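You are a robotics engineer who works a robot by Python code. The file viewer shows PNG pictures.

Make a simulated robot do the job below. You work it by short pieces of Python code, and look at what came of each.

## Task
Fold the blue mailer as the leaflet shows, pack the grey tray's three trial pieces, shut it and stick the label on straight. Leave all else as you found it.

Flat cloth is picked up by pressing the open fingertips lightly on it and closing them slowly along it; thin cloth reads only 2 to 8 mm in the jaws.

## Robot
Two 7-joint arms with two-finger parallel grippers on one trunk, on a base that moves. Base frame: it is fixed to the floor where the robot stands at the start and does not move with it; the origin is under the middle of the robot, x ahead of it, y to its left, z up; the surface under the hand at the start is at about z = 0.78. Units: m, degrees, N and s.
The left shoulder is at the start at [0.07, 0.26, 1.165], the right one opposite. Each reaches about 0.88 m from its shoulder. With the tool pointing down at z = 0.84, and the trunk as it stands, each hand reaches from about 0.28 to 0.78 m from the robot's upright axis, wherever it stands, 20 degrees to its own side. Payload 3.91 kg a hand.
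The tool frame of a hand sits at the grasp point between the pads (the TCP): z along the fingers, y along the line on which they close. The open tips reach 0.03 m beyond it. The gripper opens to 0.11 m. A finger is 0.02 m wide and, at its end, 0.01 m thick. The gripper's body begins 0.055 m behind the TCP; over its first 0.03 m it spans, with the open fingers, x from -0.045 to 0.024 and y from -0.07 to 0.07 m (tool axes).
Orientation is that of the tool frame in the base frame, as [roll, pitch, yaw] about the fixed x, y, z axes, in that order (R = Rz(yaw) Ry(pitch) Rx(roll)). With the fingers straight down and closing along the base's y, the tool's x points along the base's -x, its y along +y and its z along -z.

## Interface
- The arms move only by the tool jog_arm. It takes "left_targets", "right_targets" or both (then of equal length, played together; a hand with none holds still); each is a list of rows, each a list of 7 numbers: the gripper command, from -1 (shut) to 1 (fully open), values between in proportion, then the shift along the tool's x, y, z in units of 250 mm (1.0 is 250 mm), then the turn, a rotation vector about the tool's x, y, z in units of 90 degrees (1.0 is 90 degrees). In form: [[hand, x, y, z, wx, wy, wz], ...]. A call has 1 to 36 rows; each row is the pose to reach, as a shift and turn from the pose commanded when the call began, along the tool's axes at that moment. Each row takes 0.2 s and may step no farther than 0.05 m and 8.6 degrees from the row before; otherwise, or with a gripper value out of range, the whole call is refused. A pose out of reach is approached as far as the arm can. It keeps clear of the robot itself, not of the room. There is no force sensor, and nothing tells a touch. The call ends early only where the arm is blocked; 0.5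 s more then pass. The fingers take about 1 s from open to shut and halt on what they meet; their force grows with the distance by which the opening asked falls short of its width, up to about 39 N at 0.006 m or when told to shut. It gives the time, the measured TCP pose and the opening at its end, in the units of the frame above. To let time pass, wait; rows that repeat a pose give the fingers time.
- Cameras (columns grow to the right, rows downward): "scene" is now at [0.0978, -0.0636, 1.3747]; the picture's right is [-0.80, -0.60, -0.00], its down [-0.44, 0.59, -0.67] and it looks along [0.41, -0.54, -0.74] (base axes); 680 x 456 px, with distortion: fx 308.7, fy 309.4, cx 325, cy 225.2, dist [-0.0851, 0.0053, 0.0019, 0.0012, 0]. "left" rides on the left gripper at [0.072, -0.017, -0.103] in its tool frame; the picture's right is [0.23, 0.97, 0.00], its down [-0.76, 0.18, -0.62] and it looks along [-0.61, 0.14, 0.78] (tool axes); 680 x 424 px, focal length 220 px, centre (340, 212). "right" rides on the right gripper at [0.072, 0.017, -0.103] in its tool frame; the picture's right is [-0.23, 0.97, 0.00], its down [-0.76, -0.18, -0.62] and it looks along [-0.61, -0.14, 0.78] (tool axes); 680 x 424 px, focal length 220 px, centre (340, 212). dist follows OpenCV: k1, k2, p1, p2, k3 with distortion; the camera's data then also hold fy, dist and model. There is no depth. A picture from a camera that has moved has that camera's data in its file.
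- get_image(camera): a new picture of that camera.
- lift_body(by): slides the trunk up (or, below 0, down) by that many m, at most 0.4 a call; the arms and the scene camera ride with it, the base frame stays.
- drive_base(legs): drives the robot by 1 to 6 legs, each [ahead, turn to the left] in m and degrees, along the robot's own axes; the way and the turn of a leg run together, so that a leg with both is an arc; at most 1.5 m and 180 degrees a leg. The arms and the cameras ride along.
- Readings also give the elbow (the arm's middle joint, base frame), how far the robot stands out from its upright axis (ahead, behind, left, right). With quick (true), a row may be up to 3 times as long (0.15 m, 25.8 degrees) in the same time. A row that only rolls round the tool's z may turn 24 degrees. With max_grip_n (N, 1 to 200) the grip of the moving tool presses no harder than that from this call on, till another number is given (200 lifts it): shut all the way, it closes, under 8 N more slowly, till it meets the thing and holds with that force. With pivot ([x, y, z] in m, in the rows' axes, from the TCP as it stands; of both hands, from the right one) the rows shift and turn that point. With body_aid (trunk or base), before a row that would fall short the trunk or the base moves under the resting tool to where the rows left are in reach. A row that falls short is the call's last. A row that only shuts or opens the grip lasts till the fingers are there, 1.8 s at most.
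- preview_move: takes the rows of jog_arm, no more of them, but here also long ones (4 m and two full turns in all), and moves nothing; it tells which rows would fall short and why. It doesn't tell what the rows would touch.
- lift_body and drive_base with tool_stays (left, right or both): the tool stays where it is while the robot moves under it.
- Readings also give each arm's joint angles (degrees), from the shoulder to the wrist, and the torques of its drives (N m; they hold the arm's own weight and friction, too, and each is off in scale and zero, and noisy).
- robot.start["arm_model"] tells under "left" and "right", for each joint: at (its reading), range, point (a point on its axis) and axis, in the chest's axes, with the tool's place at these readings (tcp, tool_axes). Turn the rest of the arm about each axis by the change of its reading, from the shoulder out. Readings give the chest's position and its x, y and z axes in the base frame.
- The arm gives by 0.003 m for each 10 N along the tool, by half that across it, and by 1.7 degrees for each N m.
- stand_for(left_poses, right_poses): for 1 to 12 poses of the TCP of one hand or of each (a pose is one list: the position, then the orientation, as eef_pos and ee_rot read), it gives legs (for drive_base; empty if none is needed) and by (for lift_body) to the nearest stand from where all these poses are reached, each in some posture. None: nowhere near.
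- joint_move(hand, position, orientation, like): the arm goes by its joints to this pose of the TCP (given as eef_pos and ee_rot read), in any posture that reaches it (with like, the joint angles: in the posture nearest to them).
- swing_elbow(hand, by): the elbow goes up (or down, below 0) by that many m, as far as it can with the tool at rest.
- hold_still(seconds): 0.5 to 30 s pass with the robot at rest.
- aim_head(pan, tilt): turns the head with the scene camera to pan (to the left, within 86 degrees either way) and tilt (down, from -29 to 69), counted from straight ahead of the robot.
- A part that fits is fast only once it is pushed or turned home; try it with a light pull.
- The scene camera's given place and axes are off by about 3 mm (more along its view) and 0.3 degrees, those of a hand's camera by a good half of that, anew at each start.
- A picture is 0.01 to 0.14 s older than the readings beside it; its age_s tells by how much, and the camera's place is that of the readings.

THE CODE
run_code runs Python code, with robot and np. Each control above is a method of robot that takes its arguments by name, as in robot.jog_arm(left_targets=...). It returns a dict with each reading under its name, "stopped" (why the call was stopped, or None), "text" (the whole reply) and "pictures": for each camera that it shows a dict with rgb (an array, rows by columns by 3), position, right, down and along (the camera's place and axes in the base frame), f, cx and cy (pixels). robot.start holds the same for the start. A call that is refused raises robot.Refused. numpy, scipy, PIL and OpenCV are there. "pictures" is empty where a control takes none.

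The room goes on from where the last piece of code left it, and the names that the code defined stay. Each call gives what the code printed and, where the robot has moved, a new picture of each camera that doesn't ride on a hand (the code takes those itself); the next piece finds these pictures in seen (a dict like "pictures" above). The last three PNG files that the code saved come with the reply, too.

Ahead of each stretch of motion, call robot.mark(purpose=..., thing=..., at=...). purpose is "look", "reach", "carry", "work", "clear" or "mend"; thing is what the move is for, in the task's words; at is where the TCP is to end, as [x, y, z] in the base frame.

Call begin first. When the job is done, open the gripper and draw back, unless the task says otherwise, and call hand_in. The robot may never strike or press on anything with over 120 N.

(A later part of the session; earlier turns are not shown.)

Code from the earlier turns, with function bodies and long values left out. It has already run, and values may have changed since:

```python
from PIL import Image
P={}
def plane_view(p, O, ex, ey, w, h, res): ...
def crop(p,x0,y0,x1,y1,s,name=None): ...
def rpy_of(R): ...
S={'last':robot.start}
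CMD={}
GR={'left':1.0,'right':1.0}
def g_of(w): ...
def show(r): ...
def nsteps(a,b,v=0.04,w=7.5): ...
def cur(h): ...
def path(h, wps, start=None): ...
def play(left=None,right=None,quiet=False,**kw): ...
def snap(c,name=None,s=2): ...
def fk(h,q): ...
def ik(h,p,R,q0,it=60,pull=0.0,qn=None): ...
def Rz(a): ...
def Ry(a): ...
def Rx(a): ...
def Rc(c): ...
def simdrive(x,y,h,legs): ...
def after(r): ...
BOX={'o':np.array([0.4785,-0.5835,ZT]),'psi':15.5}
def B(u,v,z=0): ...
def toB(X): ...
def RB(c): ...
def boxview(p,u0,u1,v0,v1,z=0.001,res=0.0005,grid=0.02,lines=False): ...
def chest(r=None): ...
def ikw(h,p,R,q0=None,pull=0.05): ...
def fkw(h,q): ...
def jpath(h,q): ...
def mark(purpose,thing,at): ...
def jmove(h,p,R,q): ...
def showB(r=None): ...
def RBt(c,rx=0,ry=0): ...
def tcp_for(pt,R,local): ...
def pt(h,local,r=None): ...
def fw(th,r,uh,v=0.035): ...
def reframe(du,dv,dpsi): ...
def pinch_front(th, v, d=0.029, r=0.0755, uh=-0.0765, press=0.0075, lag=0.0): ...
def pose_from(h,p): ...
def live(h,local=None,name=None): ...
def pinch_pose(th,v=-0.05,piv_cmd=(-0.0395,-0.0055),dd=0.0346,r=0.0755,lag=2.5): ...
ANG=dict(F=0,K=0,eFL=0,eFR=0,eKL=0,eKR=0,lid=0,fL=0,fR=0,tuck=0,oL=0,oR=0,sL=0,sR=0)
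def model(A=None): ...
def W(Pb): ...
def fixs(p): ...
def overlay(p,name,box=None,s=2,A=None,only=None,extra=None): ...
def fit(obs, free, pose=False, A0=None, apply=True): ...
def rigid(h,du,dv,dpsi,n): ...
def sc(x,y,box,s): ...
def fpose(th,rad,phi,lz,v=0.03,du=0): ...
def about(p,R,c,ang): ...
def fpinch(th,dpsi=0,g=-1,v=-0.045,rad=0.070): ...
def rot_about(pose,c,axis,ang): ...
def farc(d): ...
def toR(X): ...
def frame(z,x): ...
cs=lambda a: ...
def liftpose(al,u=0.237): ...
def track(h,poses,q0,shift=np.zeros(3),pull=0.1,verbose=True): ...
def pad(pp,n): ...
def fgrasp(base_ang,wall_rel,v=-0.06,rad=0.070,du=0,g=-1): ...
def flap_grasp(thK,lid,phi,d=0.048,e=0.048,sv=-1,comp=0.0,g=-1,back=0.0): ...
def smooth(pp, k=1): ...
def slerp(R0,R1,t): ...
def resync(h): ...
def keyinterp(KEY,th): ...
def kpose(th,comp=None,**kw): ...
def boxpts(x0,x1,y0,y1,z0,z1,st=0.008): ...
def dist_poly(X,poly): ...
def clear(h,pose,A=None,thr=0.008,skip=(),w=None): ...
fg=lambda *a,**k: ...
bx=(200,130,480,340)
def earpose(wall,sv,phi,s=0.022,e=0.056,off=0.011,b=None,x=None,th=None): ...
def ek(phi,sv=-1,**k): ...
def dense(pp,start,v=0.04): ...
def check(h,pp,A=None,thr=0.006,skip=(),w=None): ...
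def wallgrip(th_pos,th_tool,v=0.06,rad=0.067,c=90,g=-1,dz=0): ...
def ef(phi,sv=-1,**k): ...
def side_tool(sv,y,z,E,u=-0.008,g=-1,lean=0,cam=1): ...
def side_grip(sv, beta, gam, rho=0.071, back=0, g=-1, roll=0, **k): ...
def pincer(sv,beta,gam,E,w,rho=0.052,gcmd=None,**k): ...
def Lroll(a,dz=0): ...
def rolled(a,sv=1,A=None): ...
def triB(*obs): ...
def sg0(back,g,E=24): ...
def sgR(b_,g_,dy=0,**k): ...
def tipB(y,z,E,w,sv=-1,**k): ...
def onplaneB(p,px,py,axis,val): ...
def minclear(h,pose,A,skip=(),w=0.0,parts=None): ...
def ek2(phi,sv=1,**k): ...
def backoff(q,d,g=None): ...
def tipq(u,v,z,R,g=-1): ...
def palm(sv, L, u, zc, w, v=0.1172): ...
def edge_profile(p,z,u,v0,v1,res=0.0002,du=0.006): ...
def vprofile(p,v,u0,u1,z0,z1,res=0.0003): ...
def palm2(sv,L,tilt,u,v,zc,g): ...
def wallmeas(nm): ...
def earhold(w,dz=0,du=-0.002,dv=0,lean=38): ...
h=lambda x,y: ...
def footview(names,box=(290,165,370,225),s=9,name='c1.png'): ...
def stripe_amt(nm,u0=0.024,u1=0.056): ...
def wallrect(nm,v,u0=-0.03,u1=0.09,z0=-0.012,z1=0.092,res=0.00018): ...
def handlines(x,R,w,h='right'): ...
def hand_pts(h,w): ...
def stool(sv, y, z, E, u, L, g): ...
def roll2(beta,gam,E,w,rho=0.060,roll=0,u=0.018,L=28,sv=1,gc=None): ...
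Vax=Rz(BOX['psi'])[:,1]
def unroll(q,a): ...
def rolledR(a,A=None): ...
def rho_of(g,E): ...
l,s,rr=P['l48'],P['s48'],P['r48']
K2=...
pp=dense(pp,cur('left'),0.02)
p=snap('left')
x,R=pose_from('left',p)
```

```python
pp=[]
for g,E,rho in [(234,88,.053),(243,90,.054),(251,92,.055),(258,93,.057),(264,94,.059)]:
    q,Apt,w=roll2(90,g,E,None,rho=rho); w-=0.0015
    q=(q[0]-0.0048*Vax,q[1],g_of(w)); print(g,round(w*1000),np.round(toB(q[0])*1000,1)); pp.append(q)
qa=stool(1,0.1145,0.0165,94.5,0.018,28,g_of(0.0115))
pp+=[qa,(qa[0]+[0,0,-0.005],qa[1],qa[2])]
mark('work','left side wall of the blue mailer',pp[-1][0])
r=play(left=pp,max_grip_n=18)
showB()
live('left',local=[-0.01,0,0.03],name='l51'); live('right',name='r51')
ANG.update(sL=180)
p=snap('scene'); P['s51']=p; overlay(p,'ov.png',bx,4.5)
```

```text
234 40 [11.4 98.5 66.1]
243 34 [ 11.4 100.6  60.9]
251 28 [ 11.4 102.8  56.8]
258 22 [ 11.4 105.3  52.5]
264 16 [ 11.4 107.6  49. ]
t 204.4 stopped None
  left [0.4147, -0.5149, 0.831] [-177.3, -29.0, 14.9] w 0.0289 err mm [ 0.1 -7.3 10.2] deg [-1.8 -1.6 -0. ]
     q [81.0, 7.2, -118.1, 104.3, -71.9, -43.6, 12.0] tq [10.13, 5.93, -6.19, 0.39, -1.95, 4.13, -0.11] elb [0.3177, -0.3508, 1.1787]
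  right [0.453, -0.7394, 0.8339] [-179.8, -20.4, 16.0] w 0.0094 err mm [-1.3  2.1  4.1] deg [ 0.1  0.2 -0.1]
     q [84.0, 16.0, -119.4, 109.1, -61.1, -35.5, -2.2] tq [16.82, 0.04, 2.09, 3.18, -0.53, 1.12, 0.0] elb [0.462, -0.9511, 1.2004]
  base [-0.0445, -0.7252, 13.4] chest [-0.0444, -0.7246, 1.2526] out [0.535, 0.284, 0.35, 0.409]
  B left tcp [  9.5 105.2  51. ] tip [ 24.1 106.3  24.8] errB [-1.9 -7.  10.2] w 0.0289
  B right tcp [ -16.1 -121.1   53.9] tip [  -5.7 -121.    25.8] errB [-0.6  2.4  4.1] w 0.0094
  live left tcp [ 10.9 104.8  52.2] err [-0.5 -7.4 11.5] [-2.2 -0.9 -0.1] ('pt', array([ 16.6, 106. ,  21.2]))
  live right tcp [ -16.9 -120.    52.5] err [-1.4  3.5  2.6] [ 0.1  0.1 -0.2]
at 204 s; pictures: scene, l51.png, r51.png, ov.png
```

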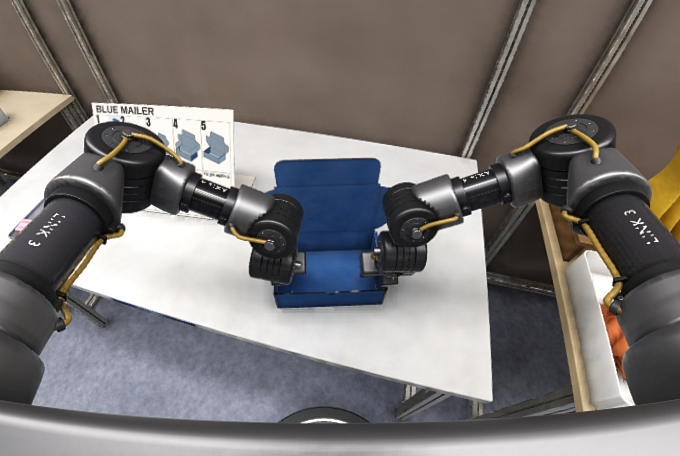

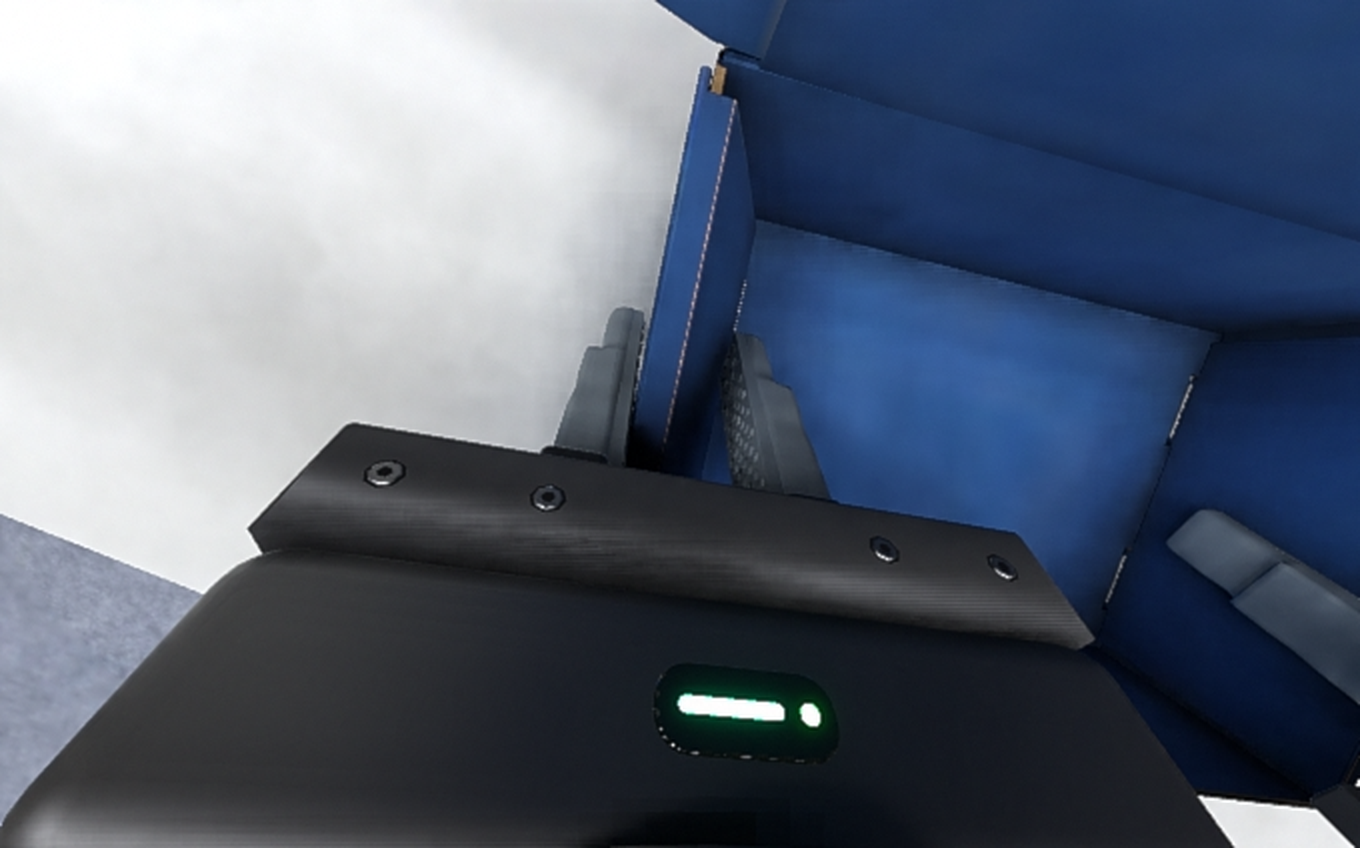

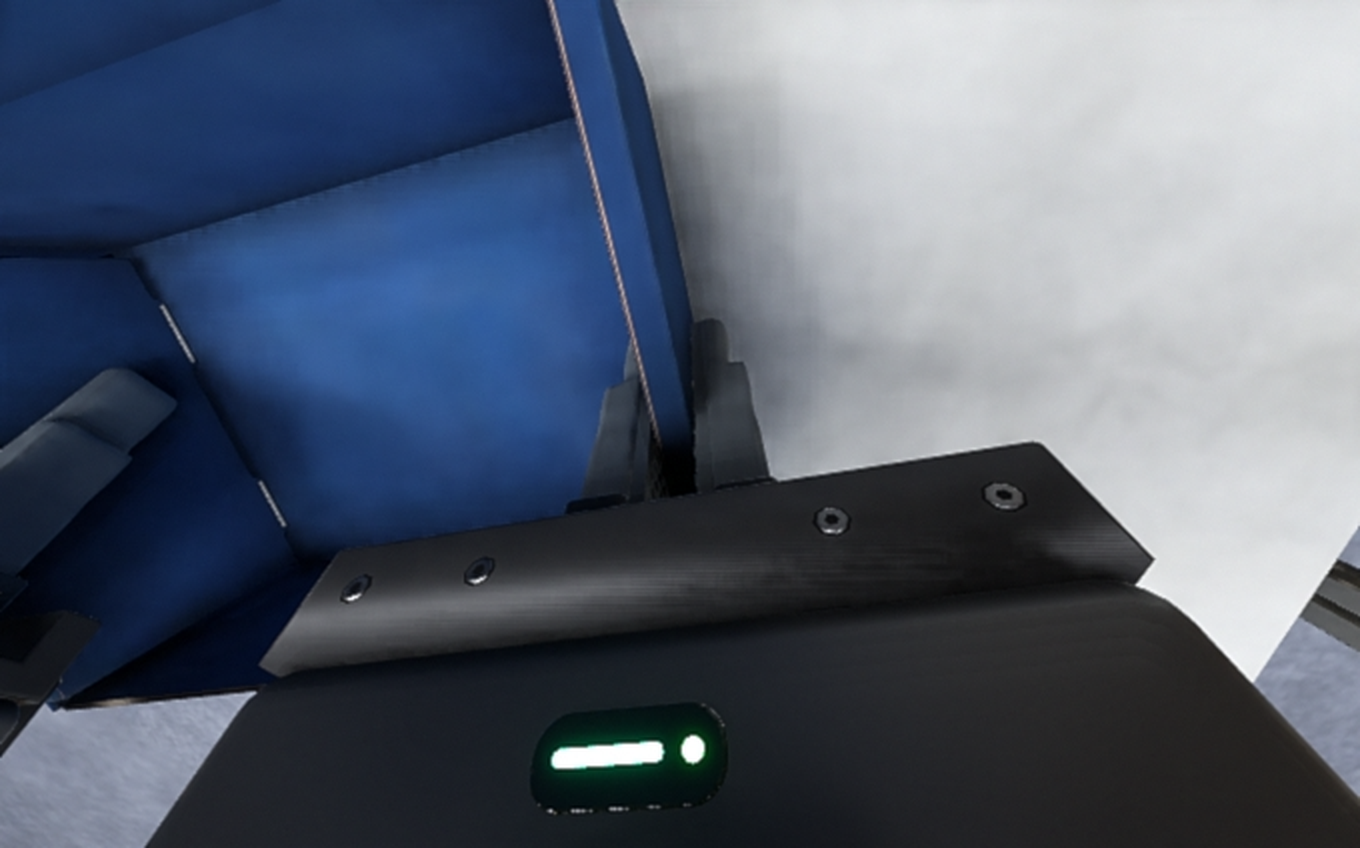

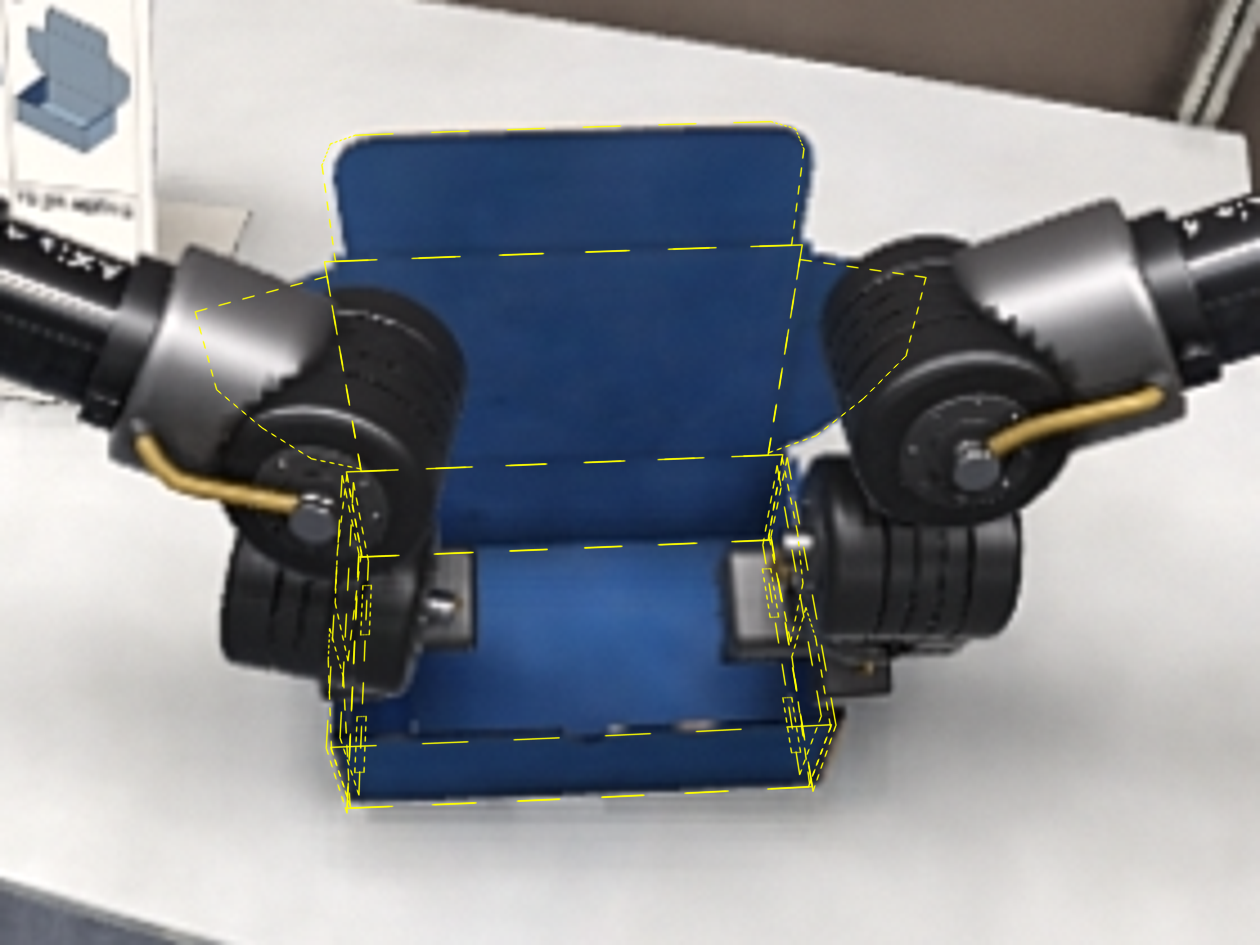

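```python
def wrench(h,q,tq,tq0):
    c,Rch=chest(); p,R,pts,ax=fk(h,q); pw=c+Rch@p; tip=pw+Rch@R@np.array([0,0,0.03])
    J=np.array([np.r_[np.cross(Rch@a,tip-(c+Rch@pt_)),Rch@a] for pt_,a in zip(pts,ax)])
    wts=np.array([1/1.5,1/1.2,1/1,1/0.8,1/0.4,1/0.3,1/0.2])
    d=-(np.array(tq)-np.array(tq0))
    Fm=np.linalg.lstsq(J*wts[:,None],d*wts,rcond=None)[0]; Rb=Rz(-BOX['psi'])
    print('force on hand (box axes)',np.round(Rb@Fm[:3],1),'moment about tip',np.round(Rb@Fm[3:],2),'res',np.round(J@Fm-d,1))
wrench('left',[81.0,7.2,-118.1,104.3,-71.9,-43.6,12.0],[10.13,5.93,-6.19,0.39,-1.95,4.13,-0.11],[25.3,0.3,6.8,1.5,-0.1,-0.75,0.05])
wrench('right',[91.3,14.8,-122.8,106.0,-55.7,-13.0,-2.8],[19.32,5.25,-7.24,-1.69,-3.93,-0.74,-0.49],[25,-0.8,7.2,1.5,0.2,-0.4,0])
l,rr=P['l51'],P['r51']
print('tab back',triB((l,*h(741,305)),(rr,*h(177,333))))
for z in (0.002,0.005,0.008,0.012): print(z,onplaneB(l,*h(741,305),2,z),onplaneB(rr,*h(177,333),2,z),onplaneB(rr,*h(272,503),2,z))
crop(l,300,10,400,240,5,'c1.png')
im=np.array(crop(rr,0,110,180,370,5)).astype(float); Image.fromarray(np.clip((im/255)**0.6*255*1.15,0,255).astype(np.uint8)).save('c2.png')
```

```text
force on hand (box axes) [ 1.4 -9.9 34.3] moment about tip [-1.09 -0.34 -0.42] res [ 1.2 -0.5 -0.9  0.1  0.1  0.   0. ]
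force on hand (box axes) [-6.  18.  26.9] moment about tip [-1.11 -0.53 -0.66] res [ 2.9 -1.2 -2.2  0.1  0.3  0.1  0. ]
tab back (array([44.7, 85.4,  5.5]), [array([-0.92,  3.58]), array([-2.34, -3.18])])
0.002 [48.  84.7  2. ] [42.5 89.6  2. ] [-39.4  89.9   2. ]
0.005 [47.6 85.2  5. ] [42.1 85.6  5. ] [-38.5  85.9   5. ]
0.008 [47.2 85.8  8. ] [41.6 81.6  8. ] [-37.5  81.9   8. ]
0.012 [46.6 86.5 12. ] [41.  76.3 12. ] [-36.2  76.6  12. ]
at 204 s; pictures: c1.png, c2.png
```

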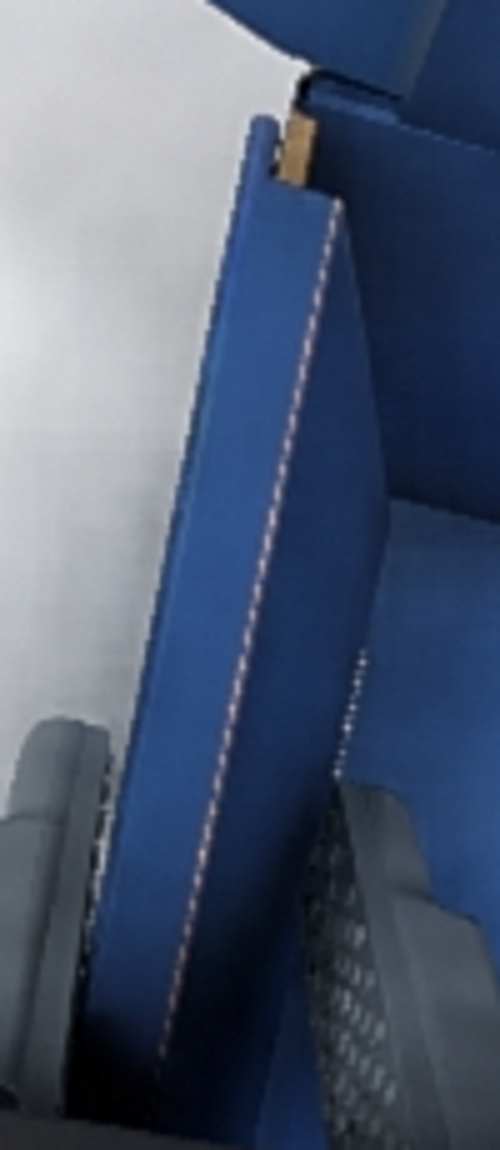

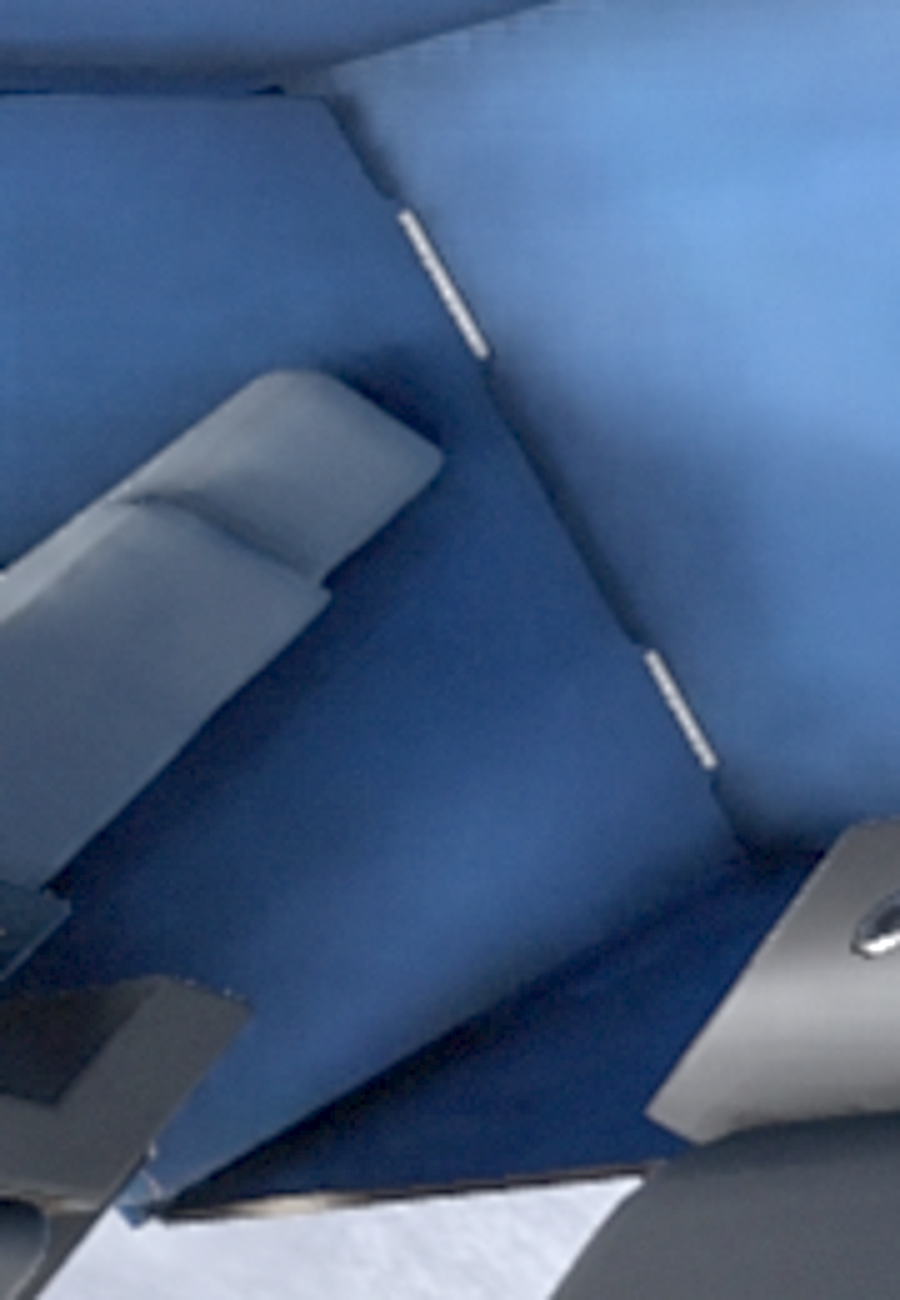

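```python
L0=cur('left')
q1=(L0[0]+[0,0,0.008]-0.002*Vax,L0[1],g_of(0.010)); q2=(L0[0]+[0,0,0.011]-0.001*Vax,L0[1],-1)
mark('mend','left side wall of the blue mailer',q2[0])
r=play(left=[q1,q2,q2],max_grip_n=22)
showB()
live('left',local=[-0.01,0,0.03],name='l52'); live('right',name='r52')
```

```text
t 205.5 stopped None
  left [0.413, -0.5104, 0.8324] [-177.4, -28.3, 14.9] w 0.02 err mm [-1.9 -1.8  0.6] deg [-2.  -0.9 -0. ]
     q [82.3, 7.1, -120.0, 105.1, -70.2, -42.6, 12.5] tq [24.49, 1.18, 5.15, 0.33, -1.16, 0.16, -0.21] elb [0.3229, -0.3486, 1.189]
  right [0.4528, -0.7392, 0.8339] [-179.7, -20.4, 16.1] w 0.0094 err mm [-1.5  2.3  4.1] deg [0.2 0.2 0.1]
     q [83.8, 16.2, -119.6, 109.2, -60.8, -35.8, -2.5] tq [16.66, -0.15, 3.62, 2.26, 0.07, 0.76, -0.15] elb [0.4589, -0.9531, 1.1995]
  base [-0.0446, -0.7253, 13.4] chest [-0.0434, -0.7253, 1.2549] out [0.535, 0.284, 0.352, 0.41]
  B left tcp [  9.1 110.   52.4] tip [ 23.4 111.   26. ] errB [-2.3 -1.2  0.6] w 0.02
  B right tcp [ -16.3 -120.9   53.9] tip [  -5.8 -120.7   25.8] errB [-0.8  2.6  4.1] w 0.0094
  live left tcp [  8.5 111.8  54.2] err [-2.9  0.6  2.4] [-2.2 -0.2 -0.1] ('pt', array([ 13.9, 113.1,  23. ]))
  live right tcp [ -16.5 -120.2   54.4] err [-1.   3.3  4.6] [ 0.1 -0.   0.1]
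at 206 s; pictures: scene, l52.png, r52.png
```

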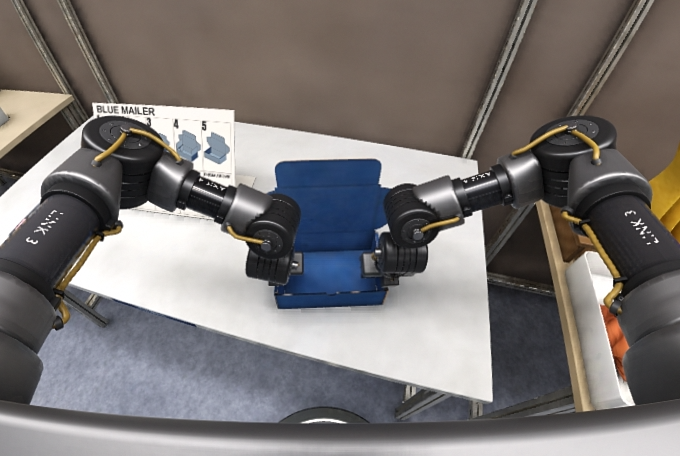

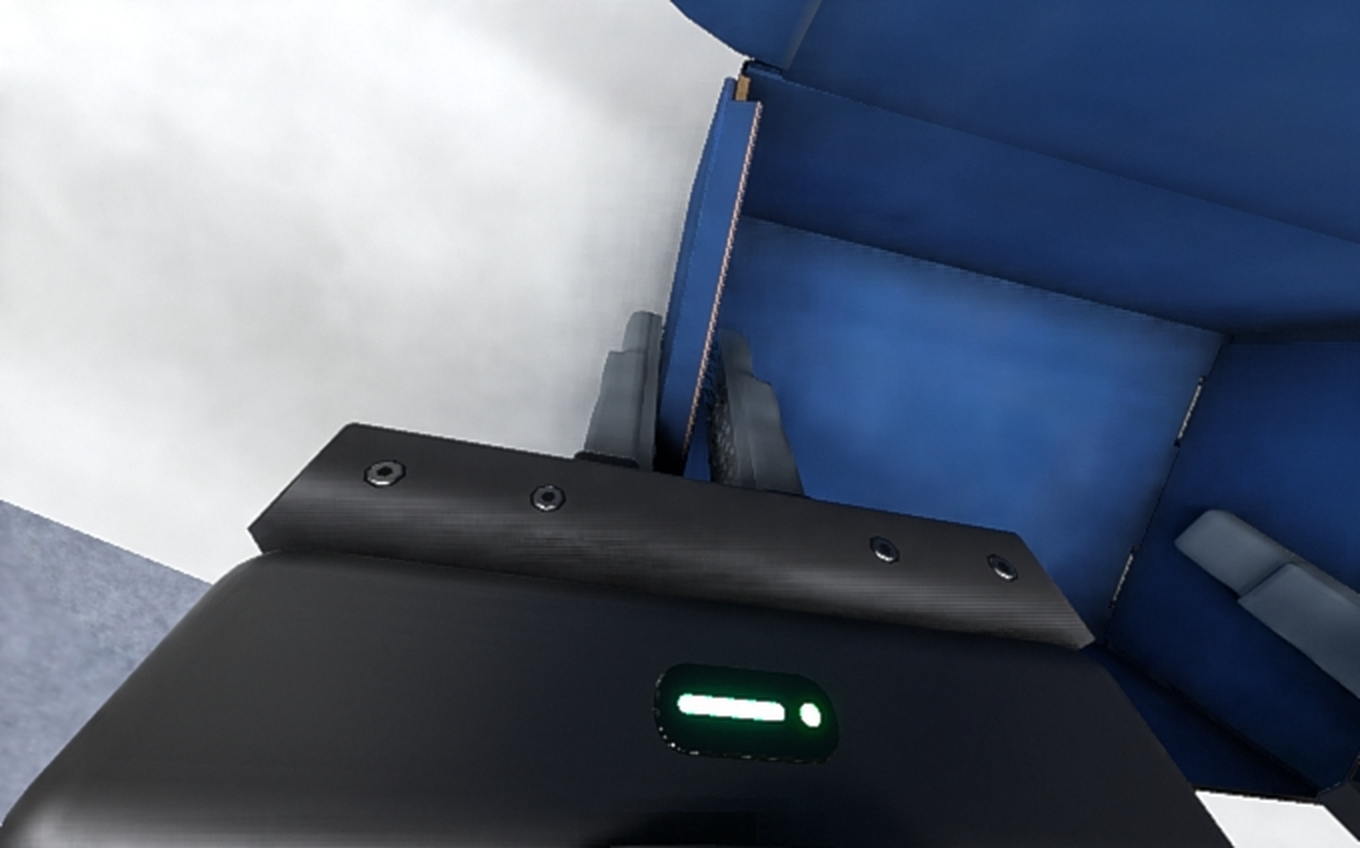

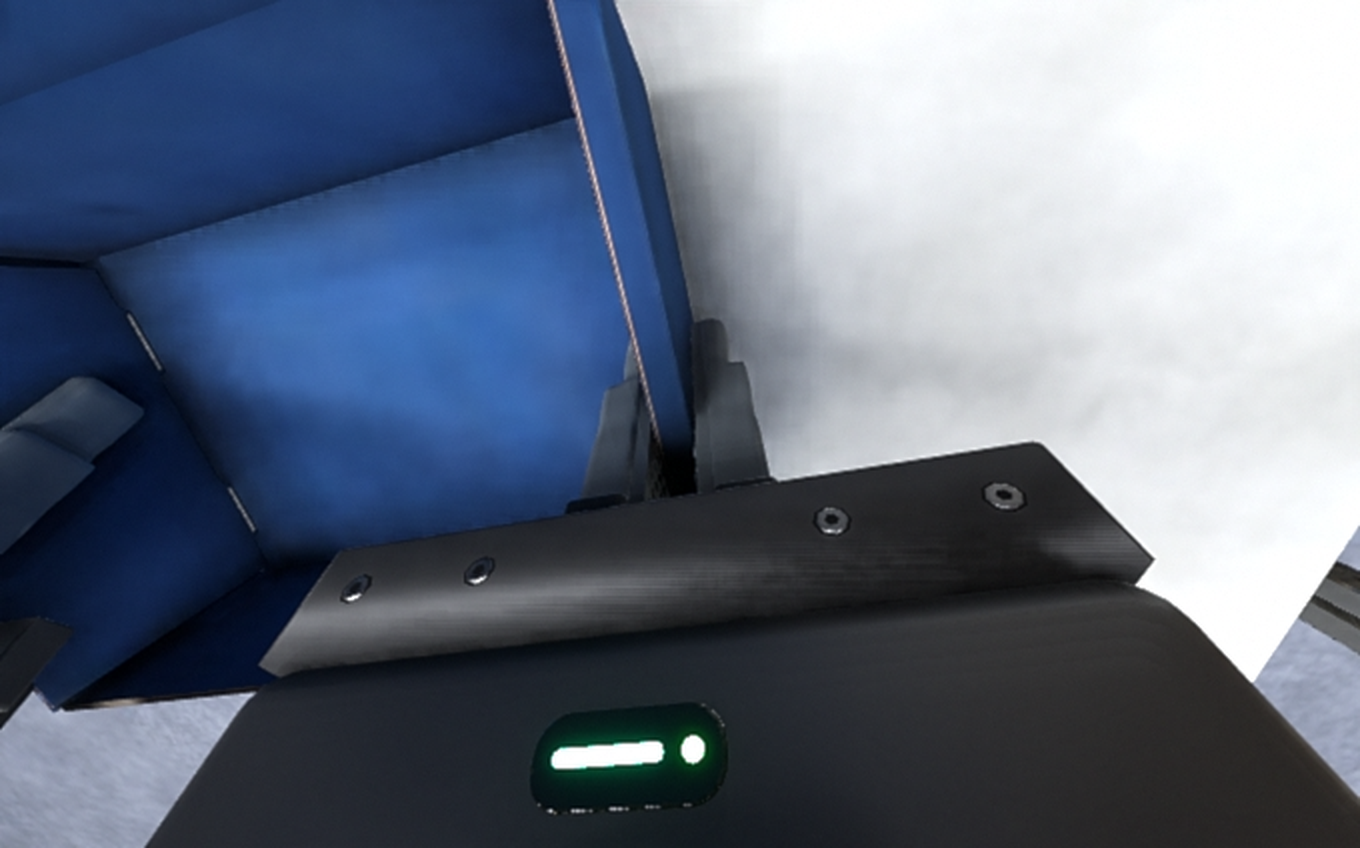

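```python
L0=cur('left')
q2=(L0[0]+[0,0,0.002]+0.001*Vax,L0[1],-1)
r=play(left=[q2,q2],max_grip_n=200)
showB()
live('left',local=[-0.01,0,0.03],name='l53'); live('right',name='r53')
p=P['l53']
for z in (0.0,0.079):
  for u in (0.05,):
    vs2,im2=edge_profile(p,z,u,0.10,0.135,du=0.004); bl=im2[:,2]/np.maximum(im2[:,0],1); j=len(bl)-1-np.argmax(bl[::-1]>1.5); print(z,u,round(vs2[j]*1000,1))
vs,im=edge_profile(p,0.079,0.03,0.095,0.13); i=np.argmax(np.where(im[:,0]>im[:,2]*1.0,im[:,0],0)); print('stripe',vs[i])
```

```text
t 207.2 stopped None
  left [0.4122, -0.5078, 0.8361] [-177.8, -28.3, 14.7] w 0.0087 err mm [-2.4 -0.2  2.3] deg [-2.4 -1.  -0.4]
     q [82.5, 7.9, -119.8, 105.9, -69.9, -42.7, 12.0] tq [24.45, -1.62, 6.83, 0.48, -0.35, -0.18, -0.25] elb [0.3191, -0.345, 1.1903]
  right [0.4527, -0.7408, 0.833] [-179.7, -20.4, 16.1] w 0.0094 err mm [-1.6  0.7  3.2] deg [0.2 0.2 0.1]
     q [83.8, 16.4, -119.6, 109.3, -60.6, -35.9, -2.8] tq [17.49, -1.28, 5.42, 3.12, 0.81, 0.35, 0.1] elb [0.4618, -0.9511, 1.1985]
  base [-0.0446, -0.7253, 13.4] chest [-0.0439, -0.7252, 1.2549] out [0.535, 0.284, 0.357, 0.412]
  B left tcp [  9.1 112.7  56.1] tip [ 23.3 113.5  29.7] errB [-2.4  0.5  2.3] w 0.0087
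  B right tcp [ -16.8 -122.4   53. ] tip [  -6.4 -122.2   24.9] errB [-1.3  1.1  3.2] w 0.0094
  live left tcp [  8.4 112.2  56.4] err [-3.  -0.   2.6] [-2.5 -0.2 -0.5] ('pt', array([ 13.8, 113.2,  25.2]))
  live right tcp [ -15.2 -122.8   54.4] err [0.4 0.7 4.5] [ 0.2 -0.  -0. ] 
0.0 0.05 116.4
0.079 0.05 120.0
stripe 0.10740000000000036
at 207 s; pictures: scene, l53.png, r53.png
```

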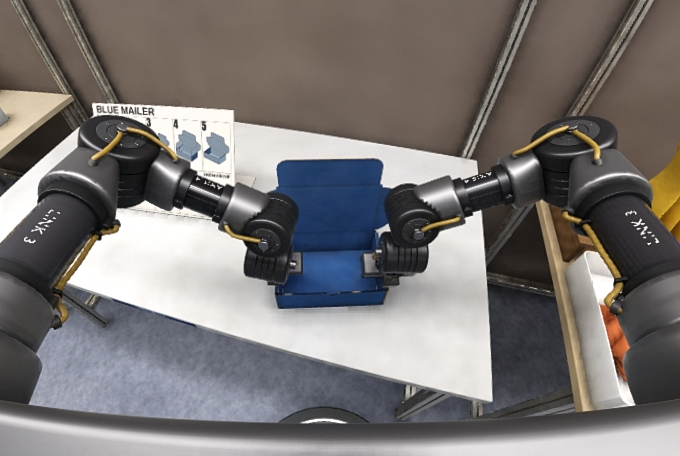

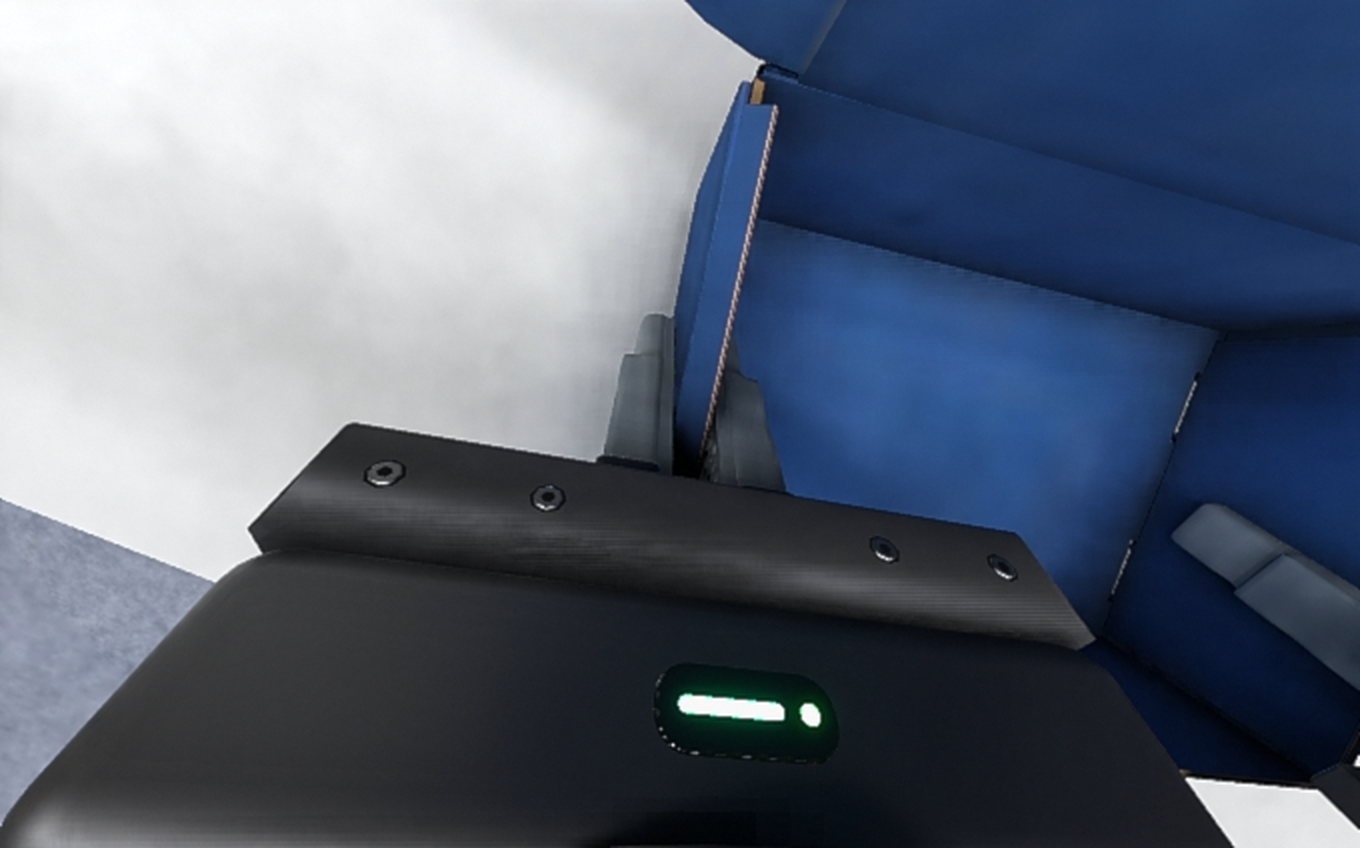

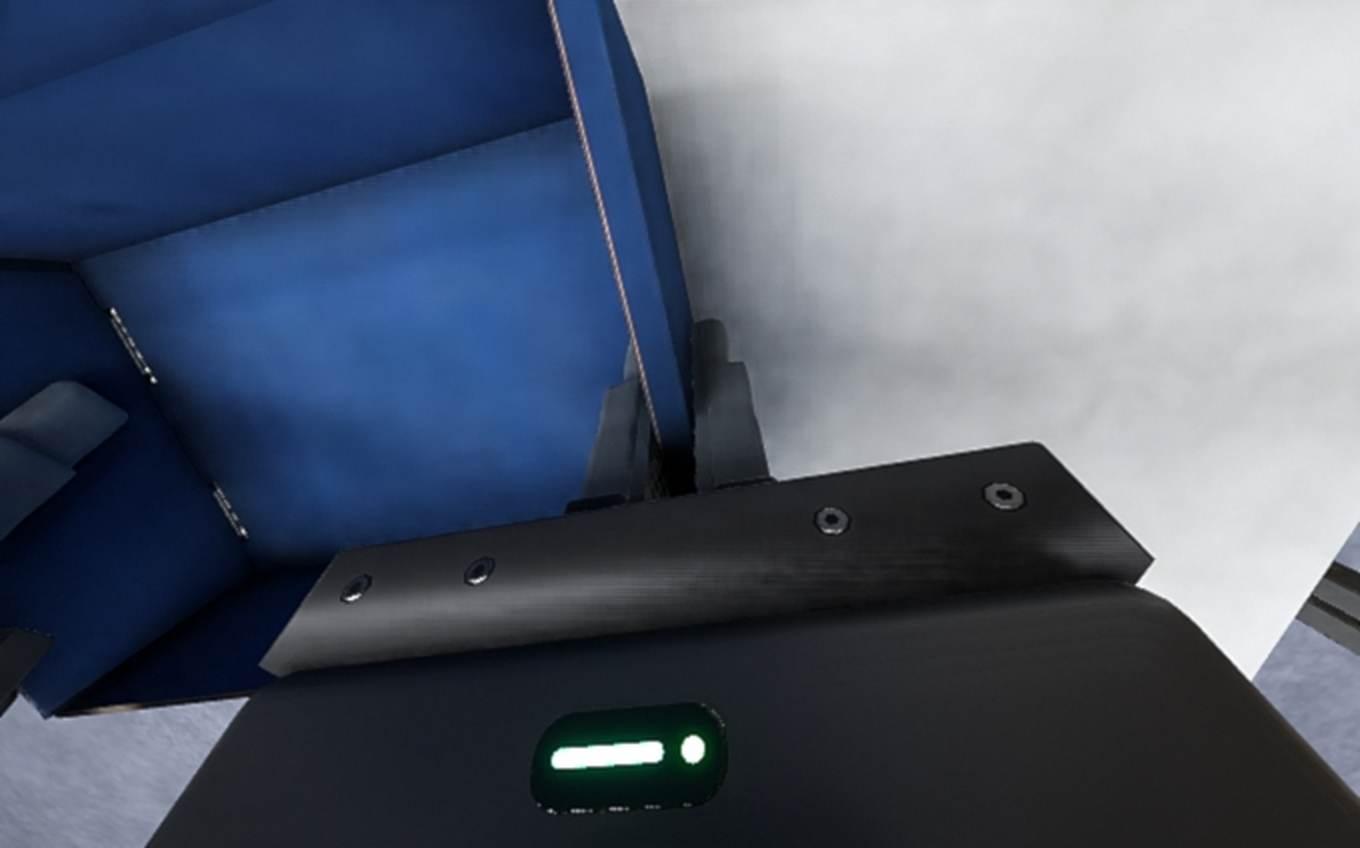

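```python
import inspect
show(S['last']); showB()
for h_ in ('left','right'): print(h_, np.round(toB(CMD[h_][0])*1000,1), GR[h_])
x,R=live('left',name='l_now')
snap('scene','s_now'); snap('right','r_now')
print(BOX, ANG)
```

```text
t 207.2 stopped None
  left [0.4122, -0.5078, 0.8361] [-177.8, -28.3, 14.7] w 0.0087 err mm [-2.4 -0.2  2.3] deg [-2.4 -1.  -0.4]
     q [82.5, 7.9, -119.8, 105.9, -69.9, -42.7, 12.0] tq [24.45, -1.62, 6.83, 0.48, -0.35, -0.18, -0.25] elb [0.3191, -0.345, 1.1903]
  right [0.4527, -0.7408, 0.833] [-179.7, -20.4, 16.1] w 0.0094 err mm [-1.6  0.7  3.2] deg [0.2 0.2 0.1]
     q [83.8, 16.4, -119.6, 109.3, -60.6, -35.9, -2.8] tq [17.49, -1.28, 5.42, 3.12, 0.81, 0.35, 0.1] elb [0.4618, -0.9511, 1.1985]
  base [-0.0446, -0.7253, 13.4] chest [-0.0439, -0.7252, 1.2549] out [0.535, 0.284, 0.357, 0.412]
  B left tcp [  9.1 112.7  56.1] tip [ 23.3 113.5  29.7] errB [-2.4  0.5  2.3] w 0.0087
  B right tcp [ -16.8 -122.4   53. ] tip [  -6.4 -122.2   24.9] errB [-1.3  1.1  3.2] w 0.0094
left [ 11.4 112.2  53.8] -1
right [ -15.5 -123.5   49.8] -1
  live left tcp [  8.4 112.2  56.4] err [-3.  -0.   2.6] [-2.5 -0.2 -0.5] 
{'o': array([ 0.43481906, -0.61858315,  0.78      ]), 'psi': np.float64(16.149882775905198)} {'F': 88.5, 'K': 86, 'eFL': 85, 'eFR': 89, 'eKL': 87, 'eKR': 89, 'lid': np.float64(0.8811010438483186), 'fL': 0, 'fR': np.float64(-4.8635743346904885), 'tuck': 0, 'oL': 90, 'oR': 90, 'sL': 180, 'sR': 180}
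at 207 s; pictures: l_now.png, s_now.png, r_now.png
```

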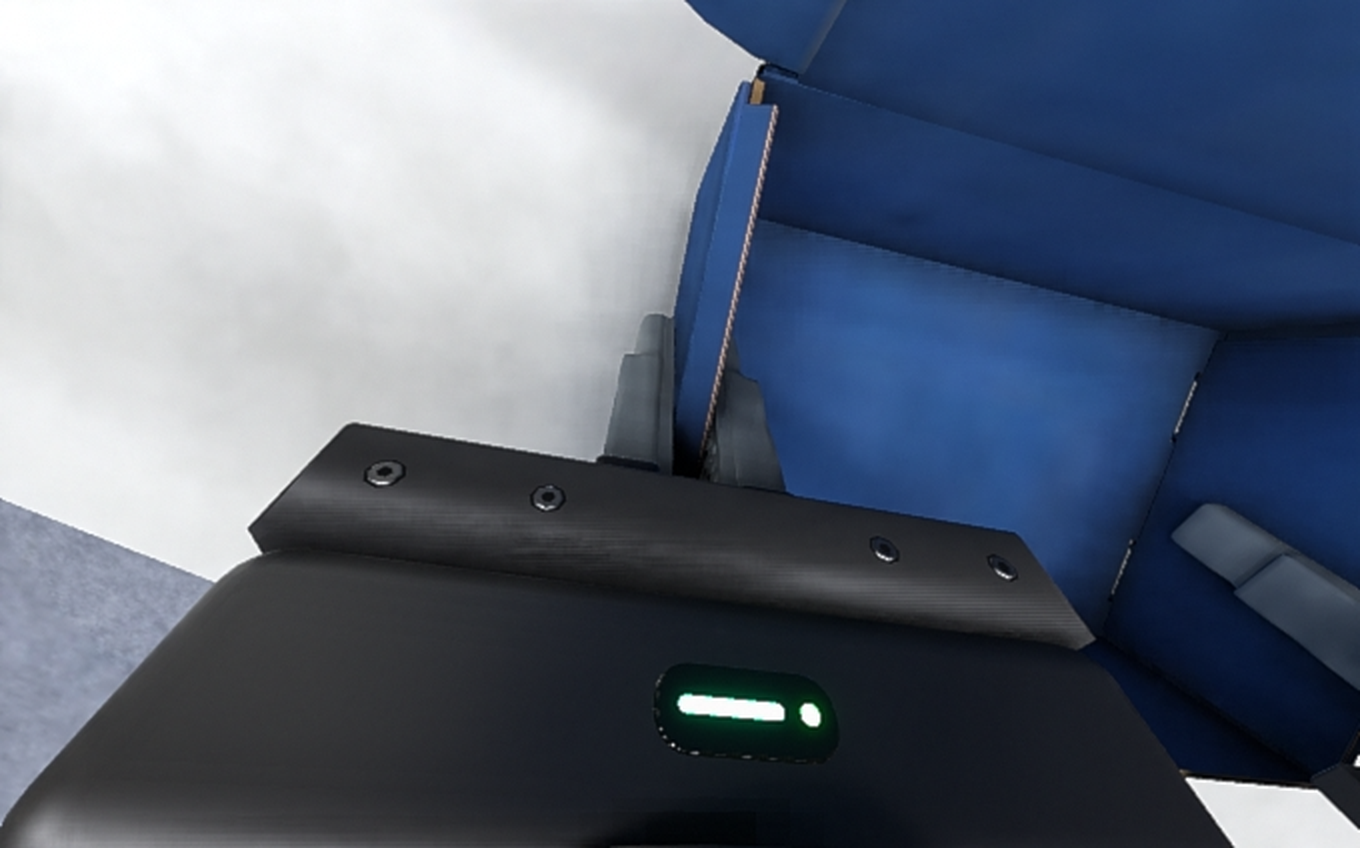

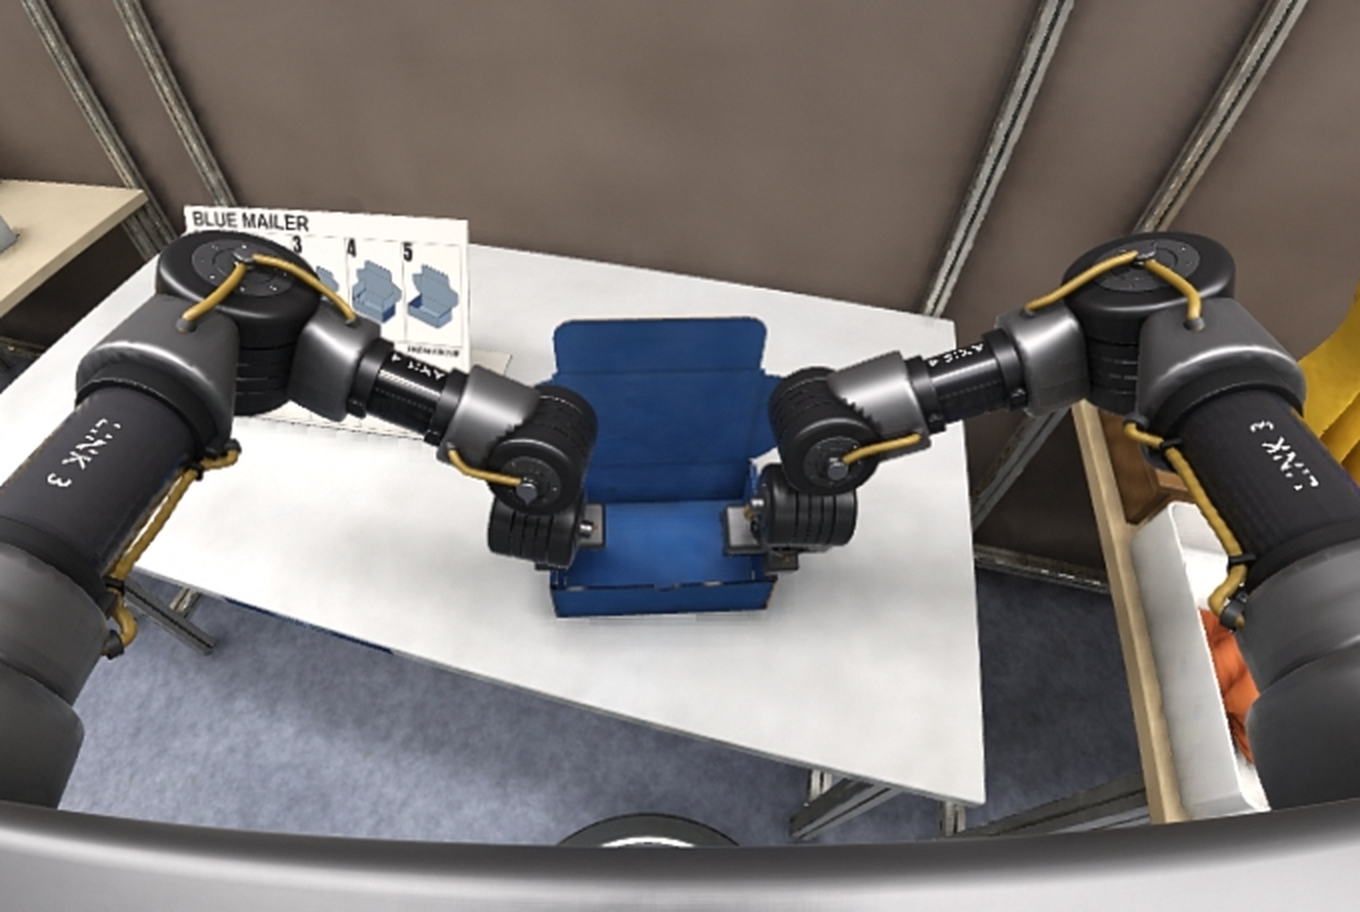

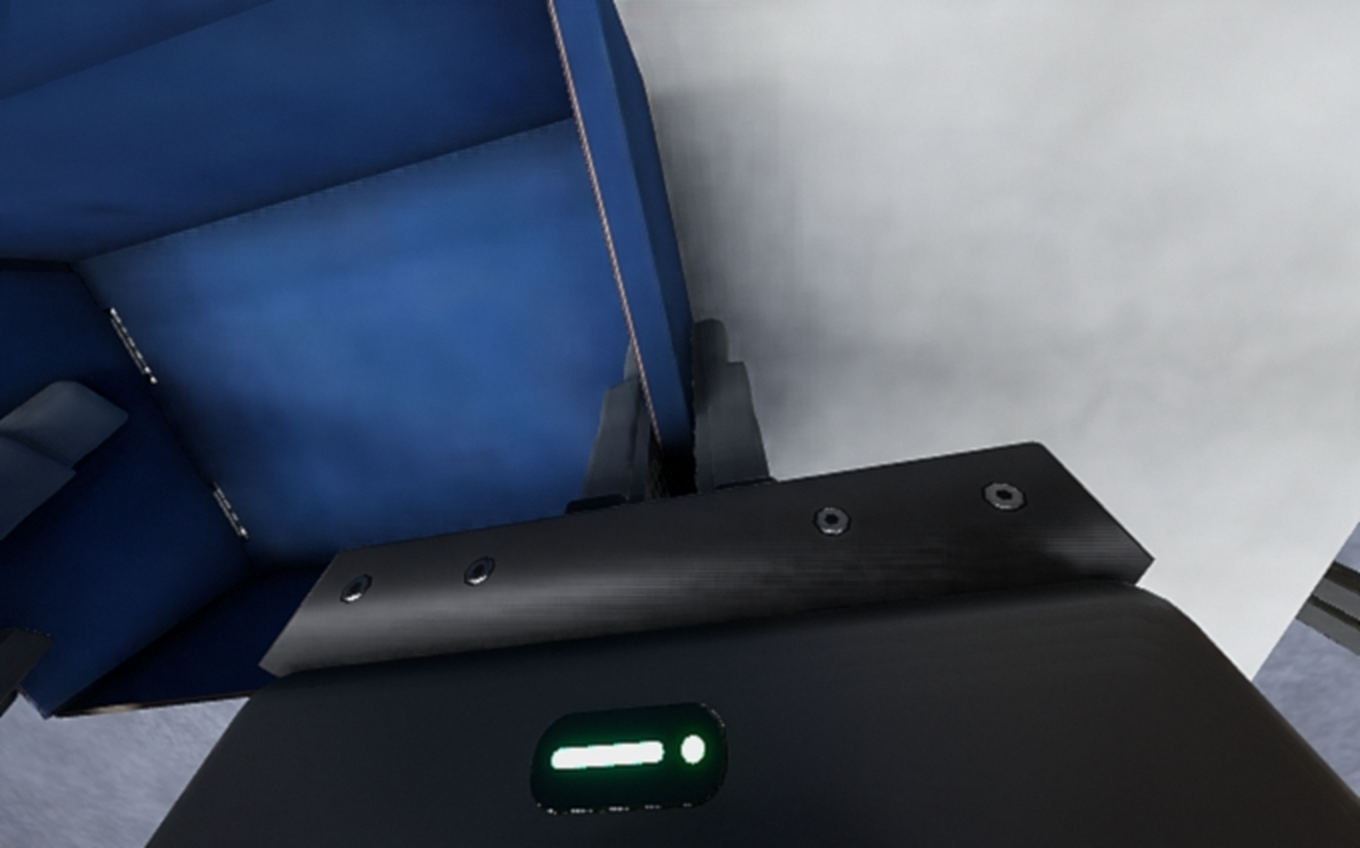

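```python
crop(P['r_now'],0,110,170,310,6,'a.png'); crop(P['l_now'],510,150,680,350,6,'b.png')
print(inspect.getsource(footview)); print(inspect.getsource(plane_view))
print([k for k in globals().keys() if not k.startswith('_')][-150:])
```

```text
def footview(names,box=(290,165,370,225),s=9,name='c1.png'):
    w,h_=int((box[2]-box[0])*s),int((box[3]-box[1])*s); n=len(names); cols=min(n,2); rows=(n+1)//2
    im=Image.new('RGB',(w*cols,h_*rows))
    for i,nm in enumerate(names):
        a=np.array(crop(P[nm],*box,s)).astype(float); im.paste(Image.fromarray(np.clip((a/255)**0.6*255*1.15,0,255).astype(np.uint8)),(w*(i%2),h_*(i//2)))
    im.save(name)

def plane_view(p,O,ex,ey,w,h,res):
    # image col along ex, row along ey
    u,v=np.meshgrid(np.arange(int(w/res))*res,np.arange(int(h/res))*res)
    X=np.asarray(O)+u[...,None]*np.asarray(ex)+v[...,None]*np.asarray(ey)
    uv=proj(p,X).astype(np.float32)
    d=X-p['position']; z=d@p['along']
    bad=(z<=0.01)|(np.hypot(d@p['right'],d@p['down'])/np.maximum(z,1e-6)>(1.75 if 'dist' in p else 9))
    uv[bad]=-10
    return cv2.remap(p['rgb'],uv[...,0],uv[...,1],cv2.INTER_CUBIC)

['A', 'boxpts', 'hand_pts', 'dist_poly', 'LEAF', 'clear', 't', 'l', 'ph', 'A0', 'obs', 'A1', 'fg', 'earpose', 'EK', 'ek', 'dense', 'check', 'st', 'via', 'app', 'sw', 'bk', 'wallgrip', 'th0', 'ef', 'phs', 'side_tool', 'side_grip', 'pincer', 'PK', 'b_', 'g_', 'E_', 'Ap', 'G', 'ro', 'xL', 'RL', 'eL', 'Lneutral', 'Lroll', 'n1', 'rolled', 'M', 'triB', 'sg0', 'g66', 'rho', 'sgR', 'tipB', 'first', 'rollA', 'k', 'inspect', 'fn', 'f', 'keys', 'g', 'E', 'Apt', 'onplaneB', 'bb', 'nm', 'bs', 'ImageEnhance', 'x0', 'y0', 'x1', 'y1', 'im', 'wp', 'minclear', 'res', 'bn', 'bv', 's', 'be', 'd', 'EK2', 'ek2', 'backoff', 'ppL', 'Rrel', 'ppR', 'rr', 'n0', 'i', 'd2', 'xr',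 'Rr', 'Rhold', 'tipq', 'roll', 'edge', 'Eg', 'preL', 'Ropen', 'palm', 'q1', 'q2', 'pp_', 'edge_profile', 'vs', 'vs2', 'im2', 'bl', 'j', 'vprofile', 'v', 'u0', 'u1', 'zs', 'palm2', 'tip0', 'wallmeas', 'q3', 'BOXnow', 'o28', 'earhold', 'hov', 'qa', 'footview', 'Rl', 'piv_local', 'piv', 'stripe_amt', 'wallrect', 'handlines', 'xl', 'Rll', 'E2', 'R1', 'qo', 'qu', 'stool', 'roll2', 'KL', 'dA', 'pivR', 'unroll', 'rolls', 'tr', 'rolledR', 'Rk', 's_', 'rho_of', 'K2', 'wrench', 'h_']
at 207 s; pictures: a.png, b.png
```

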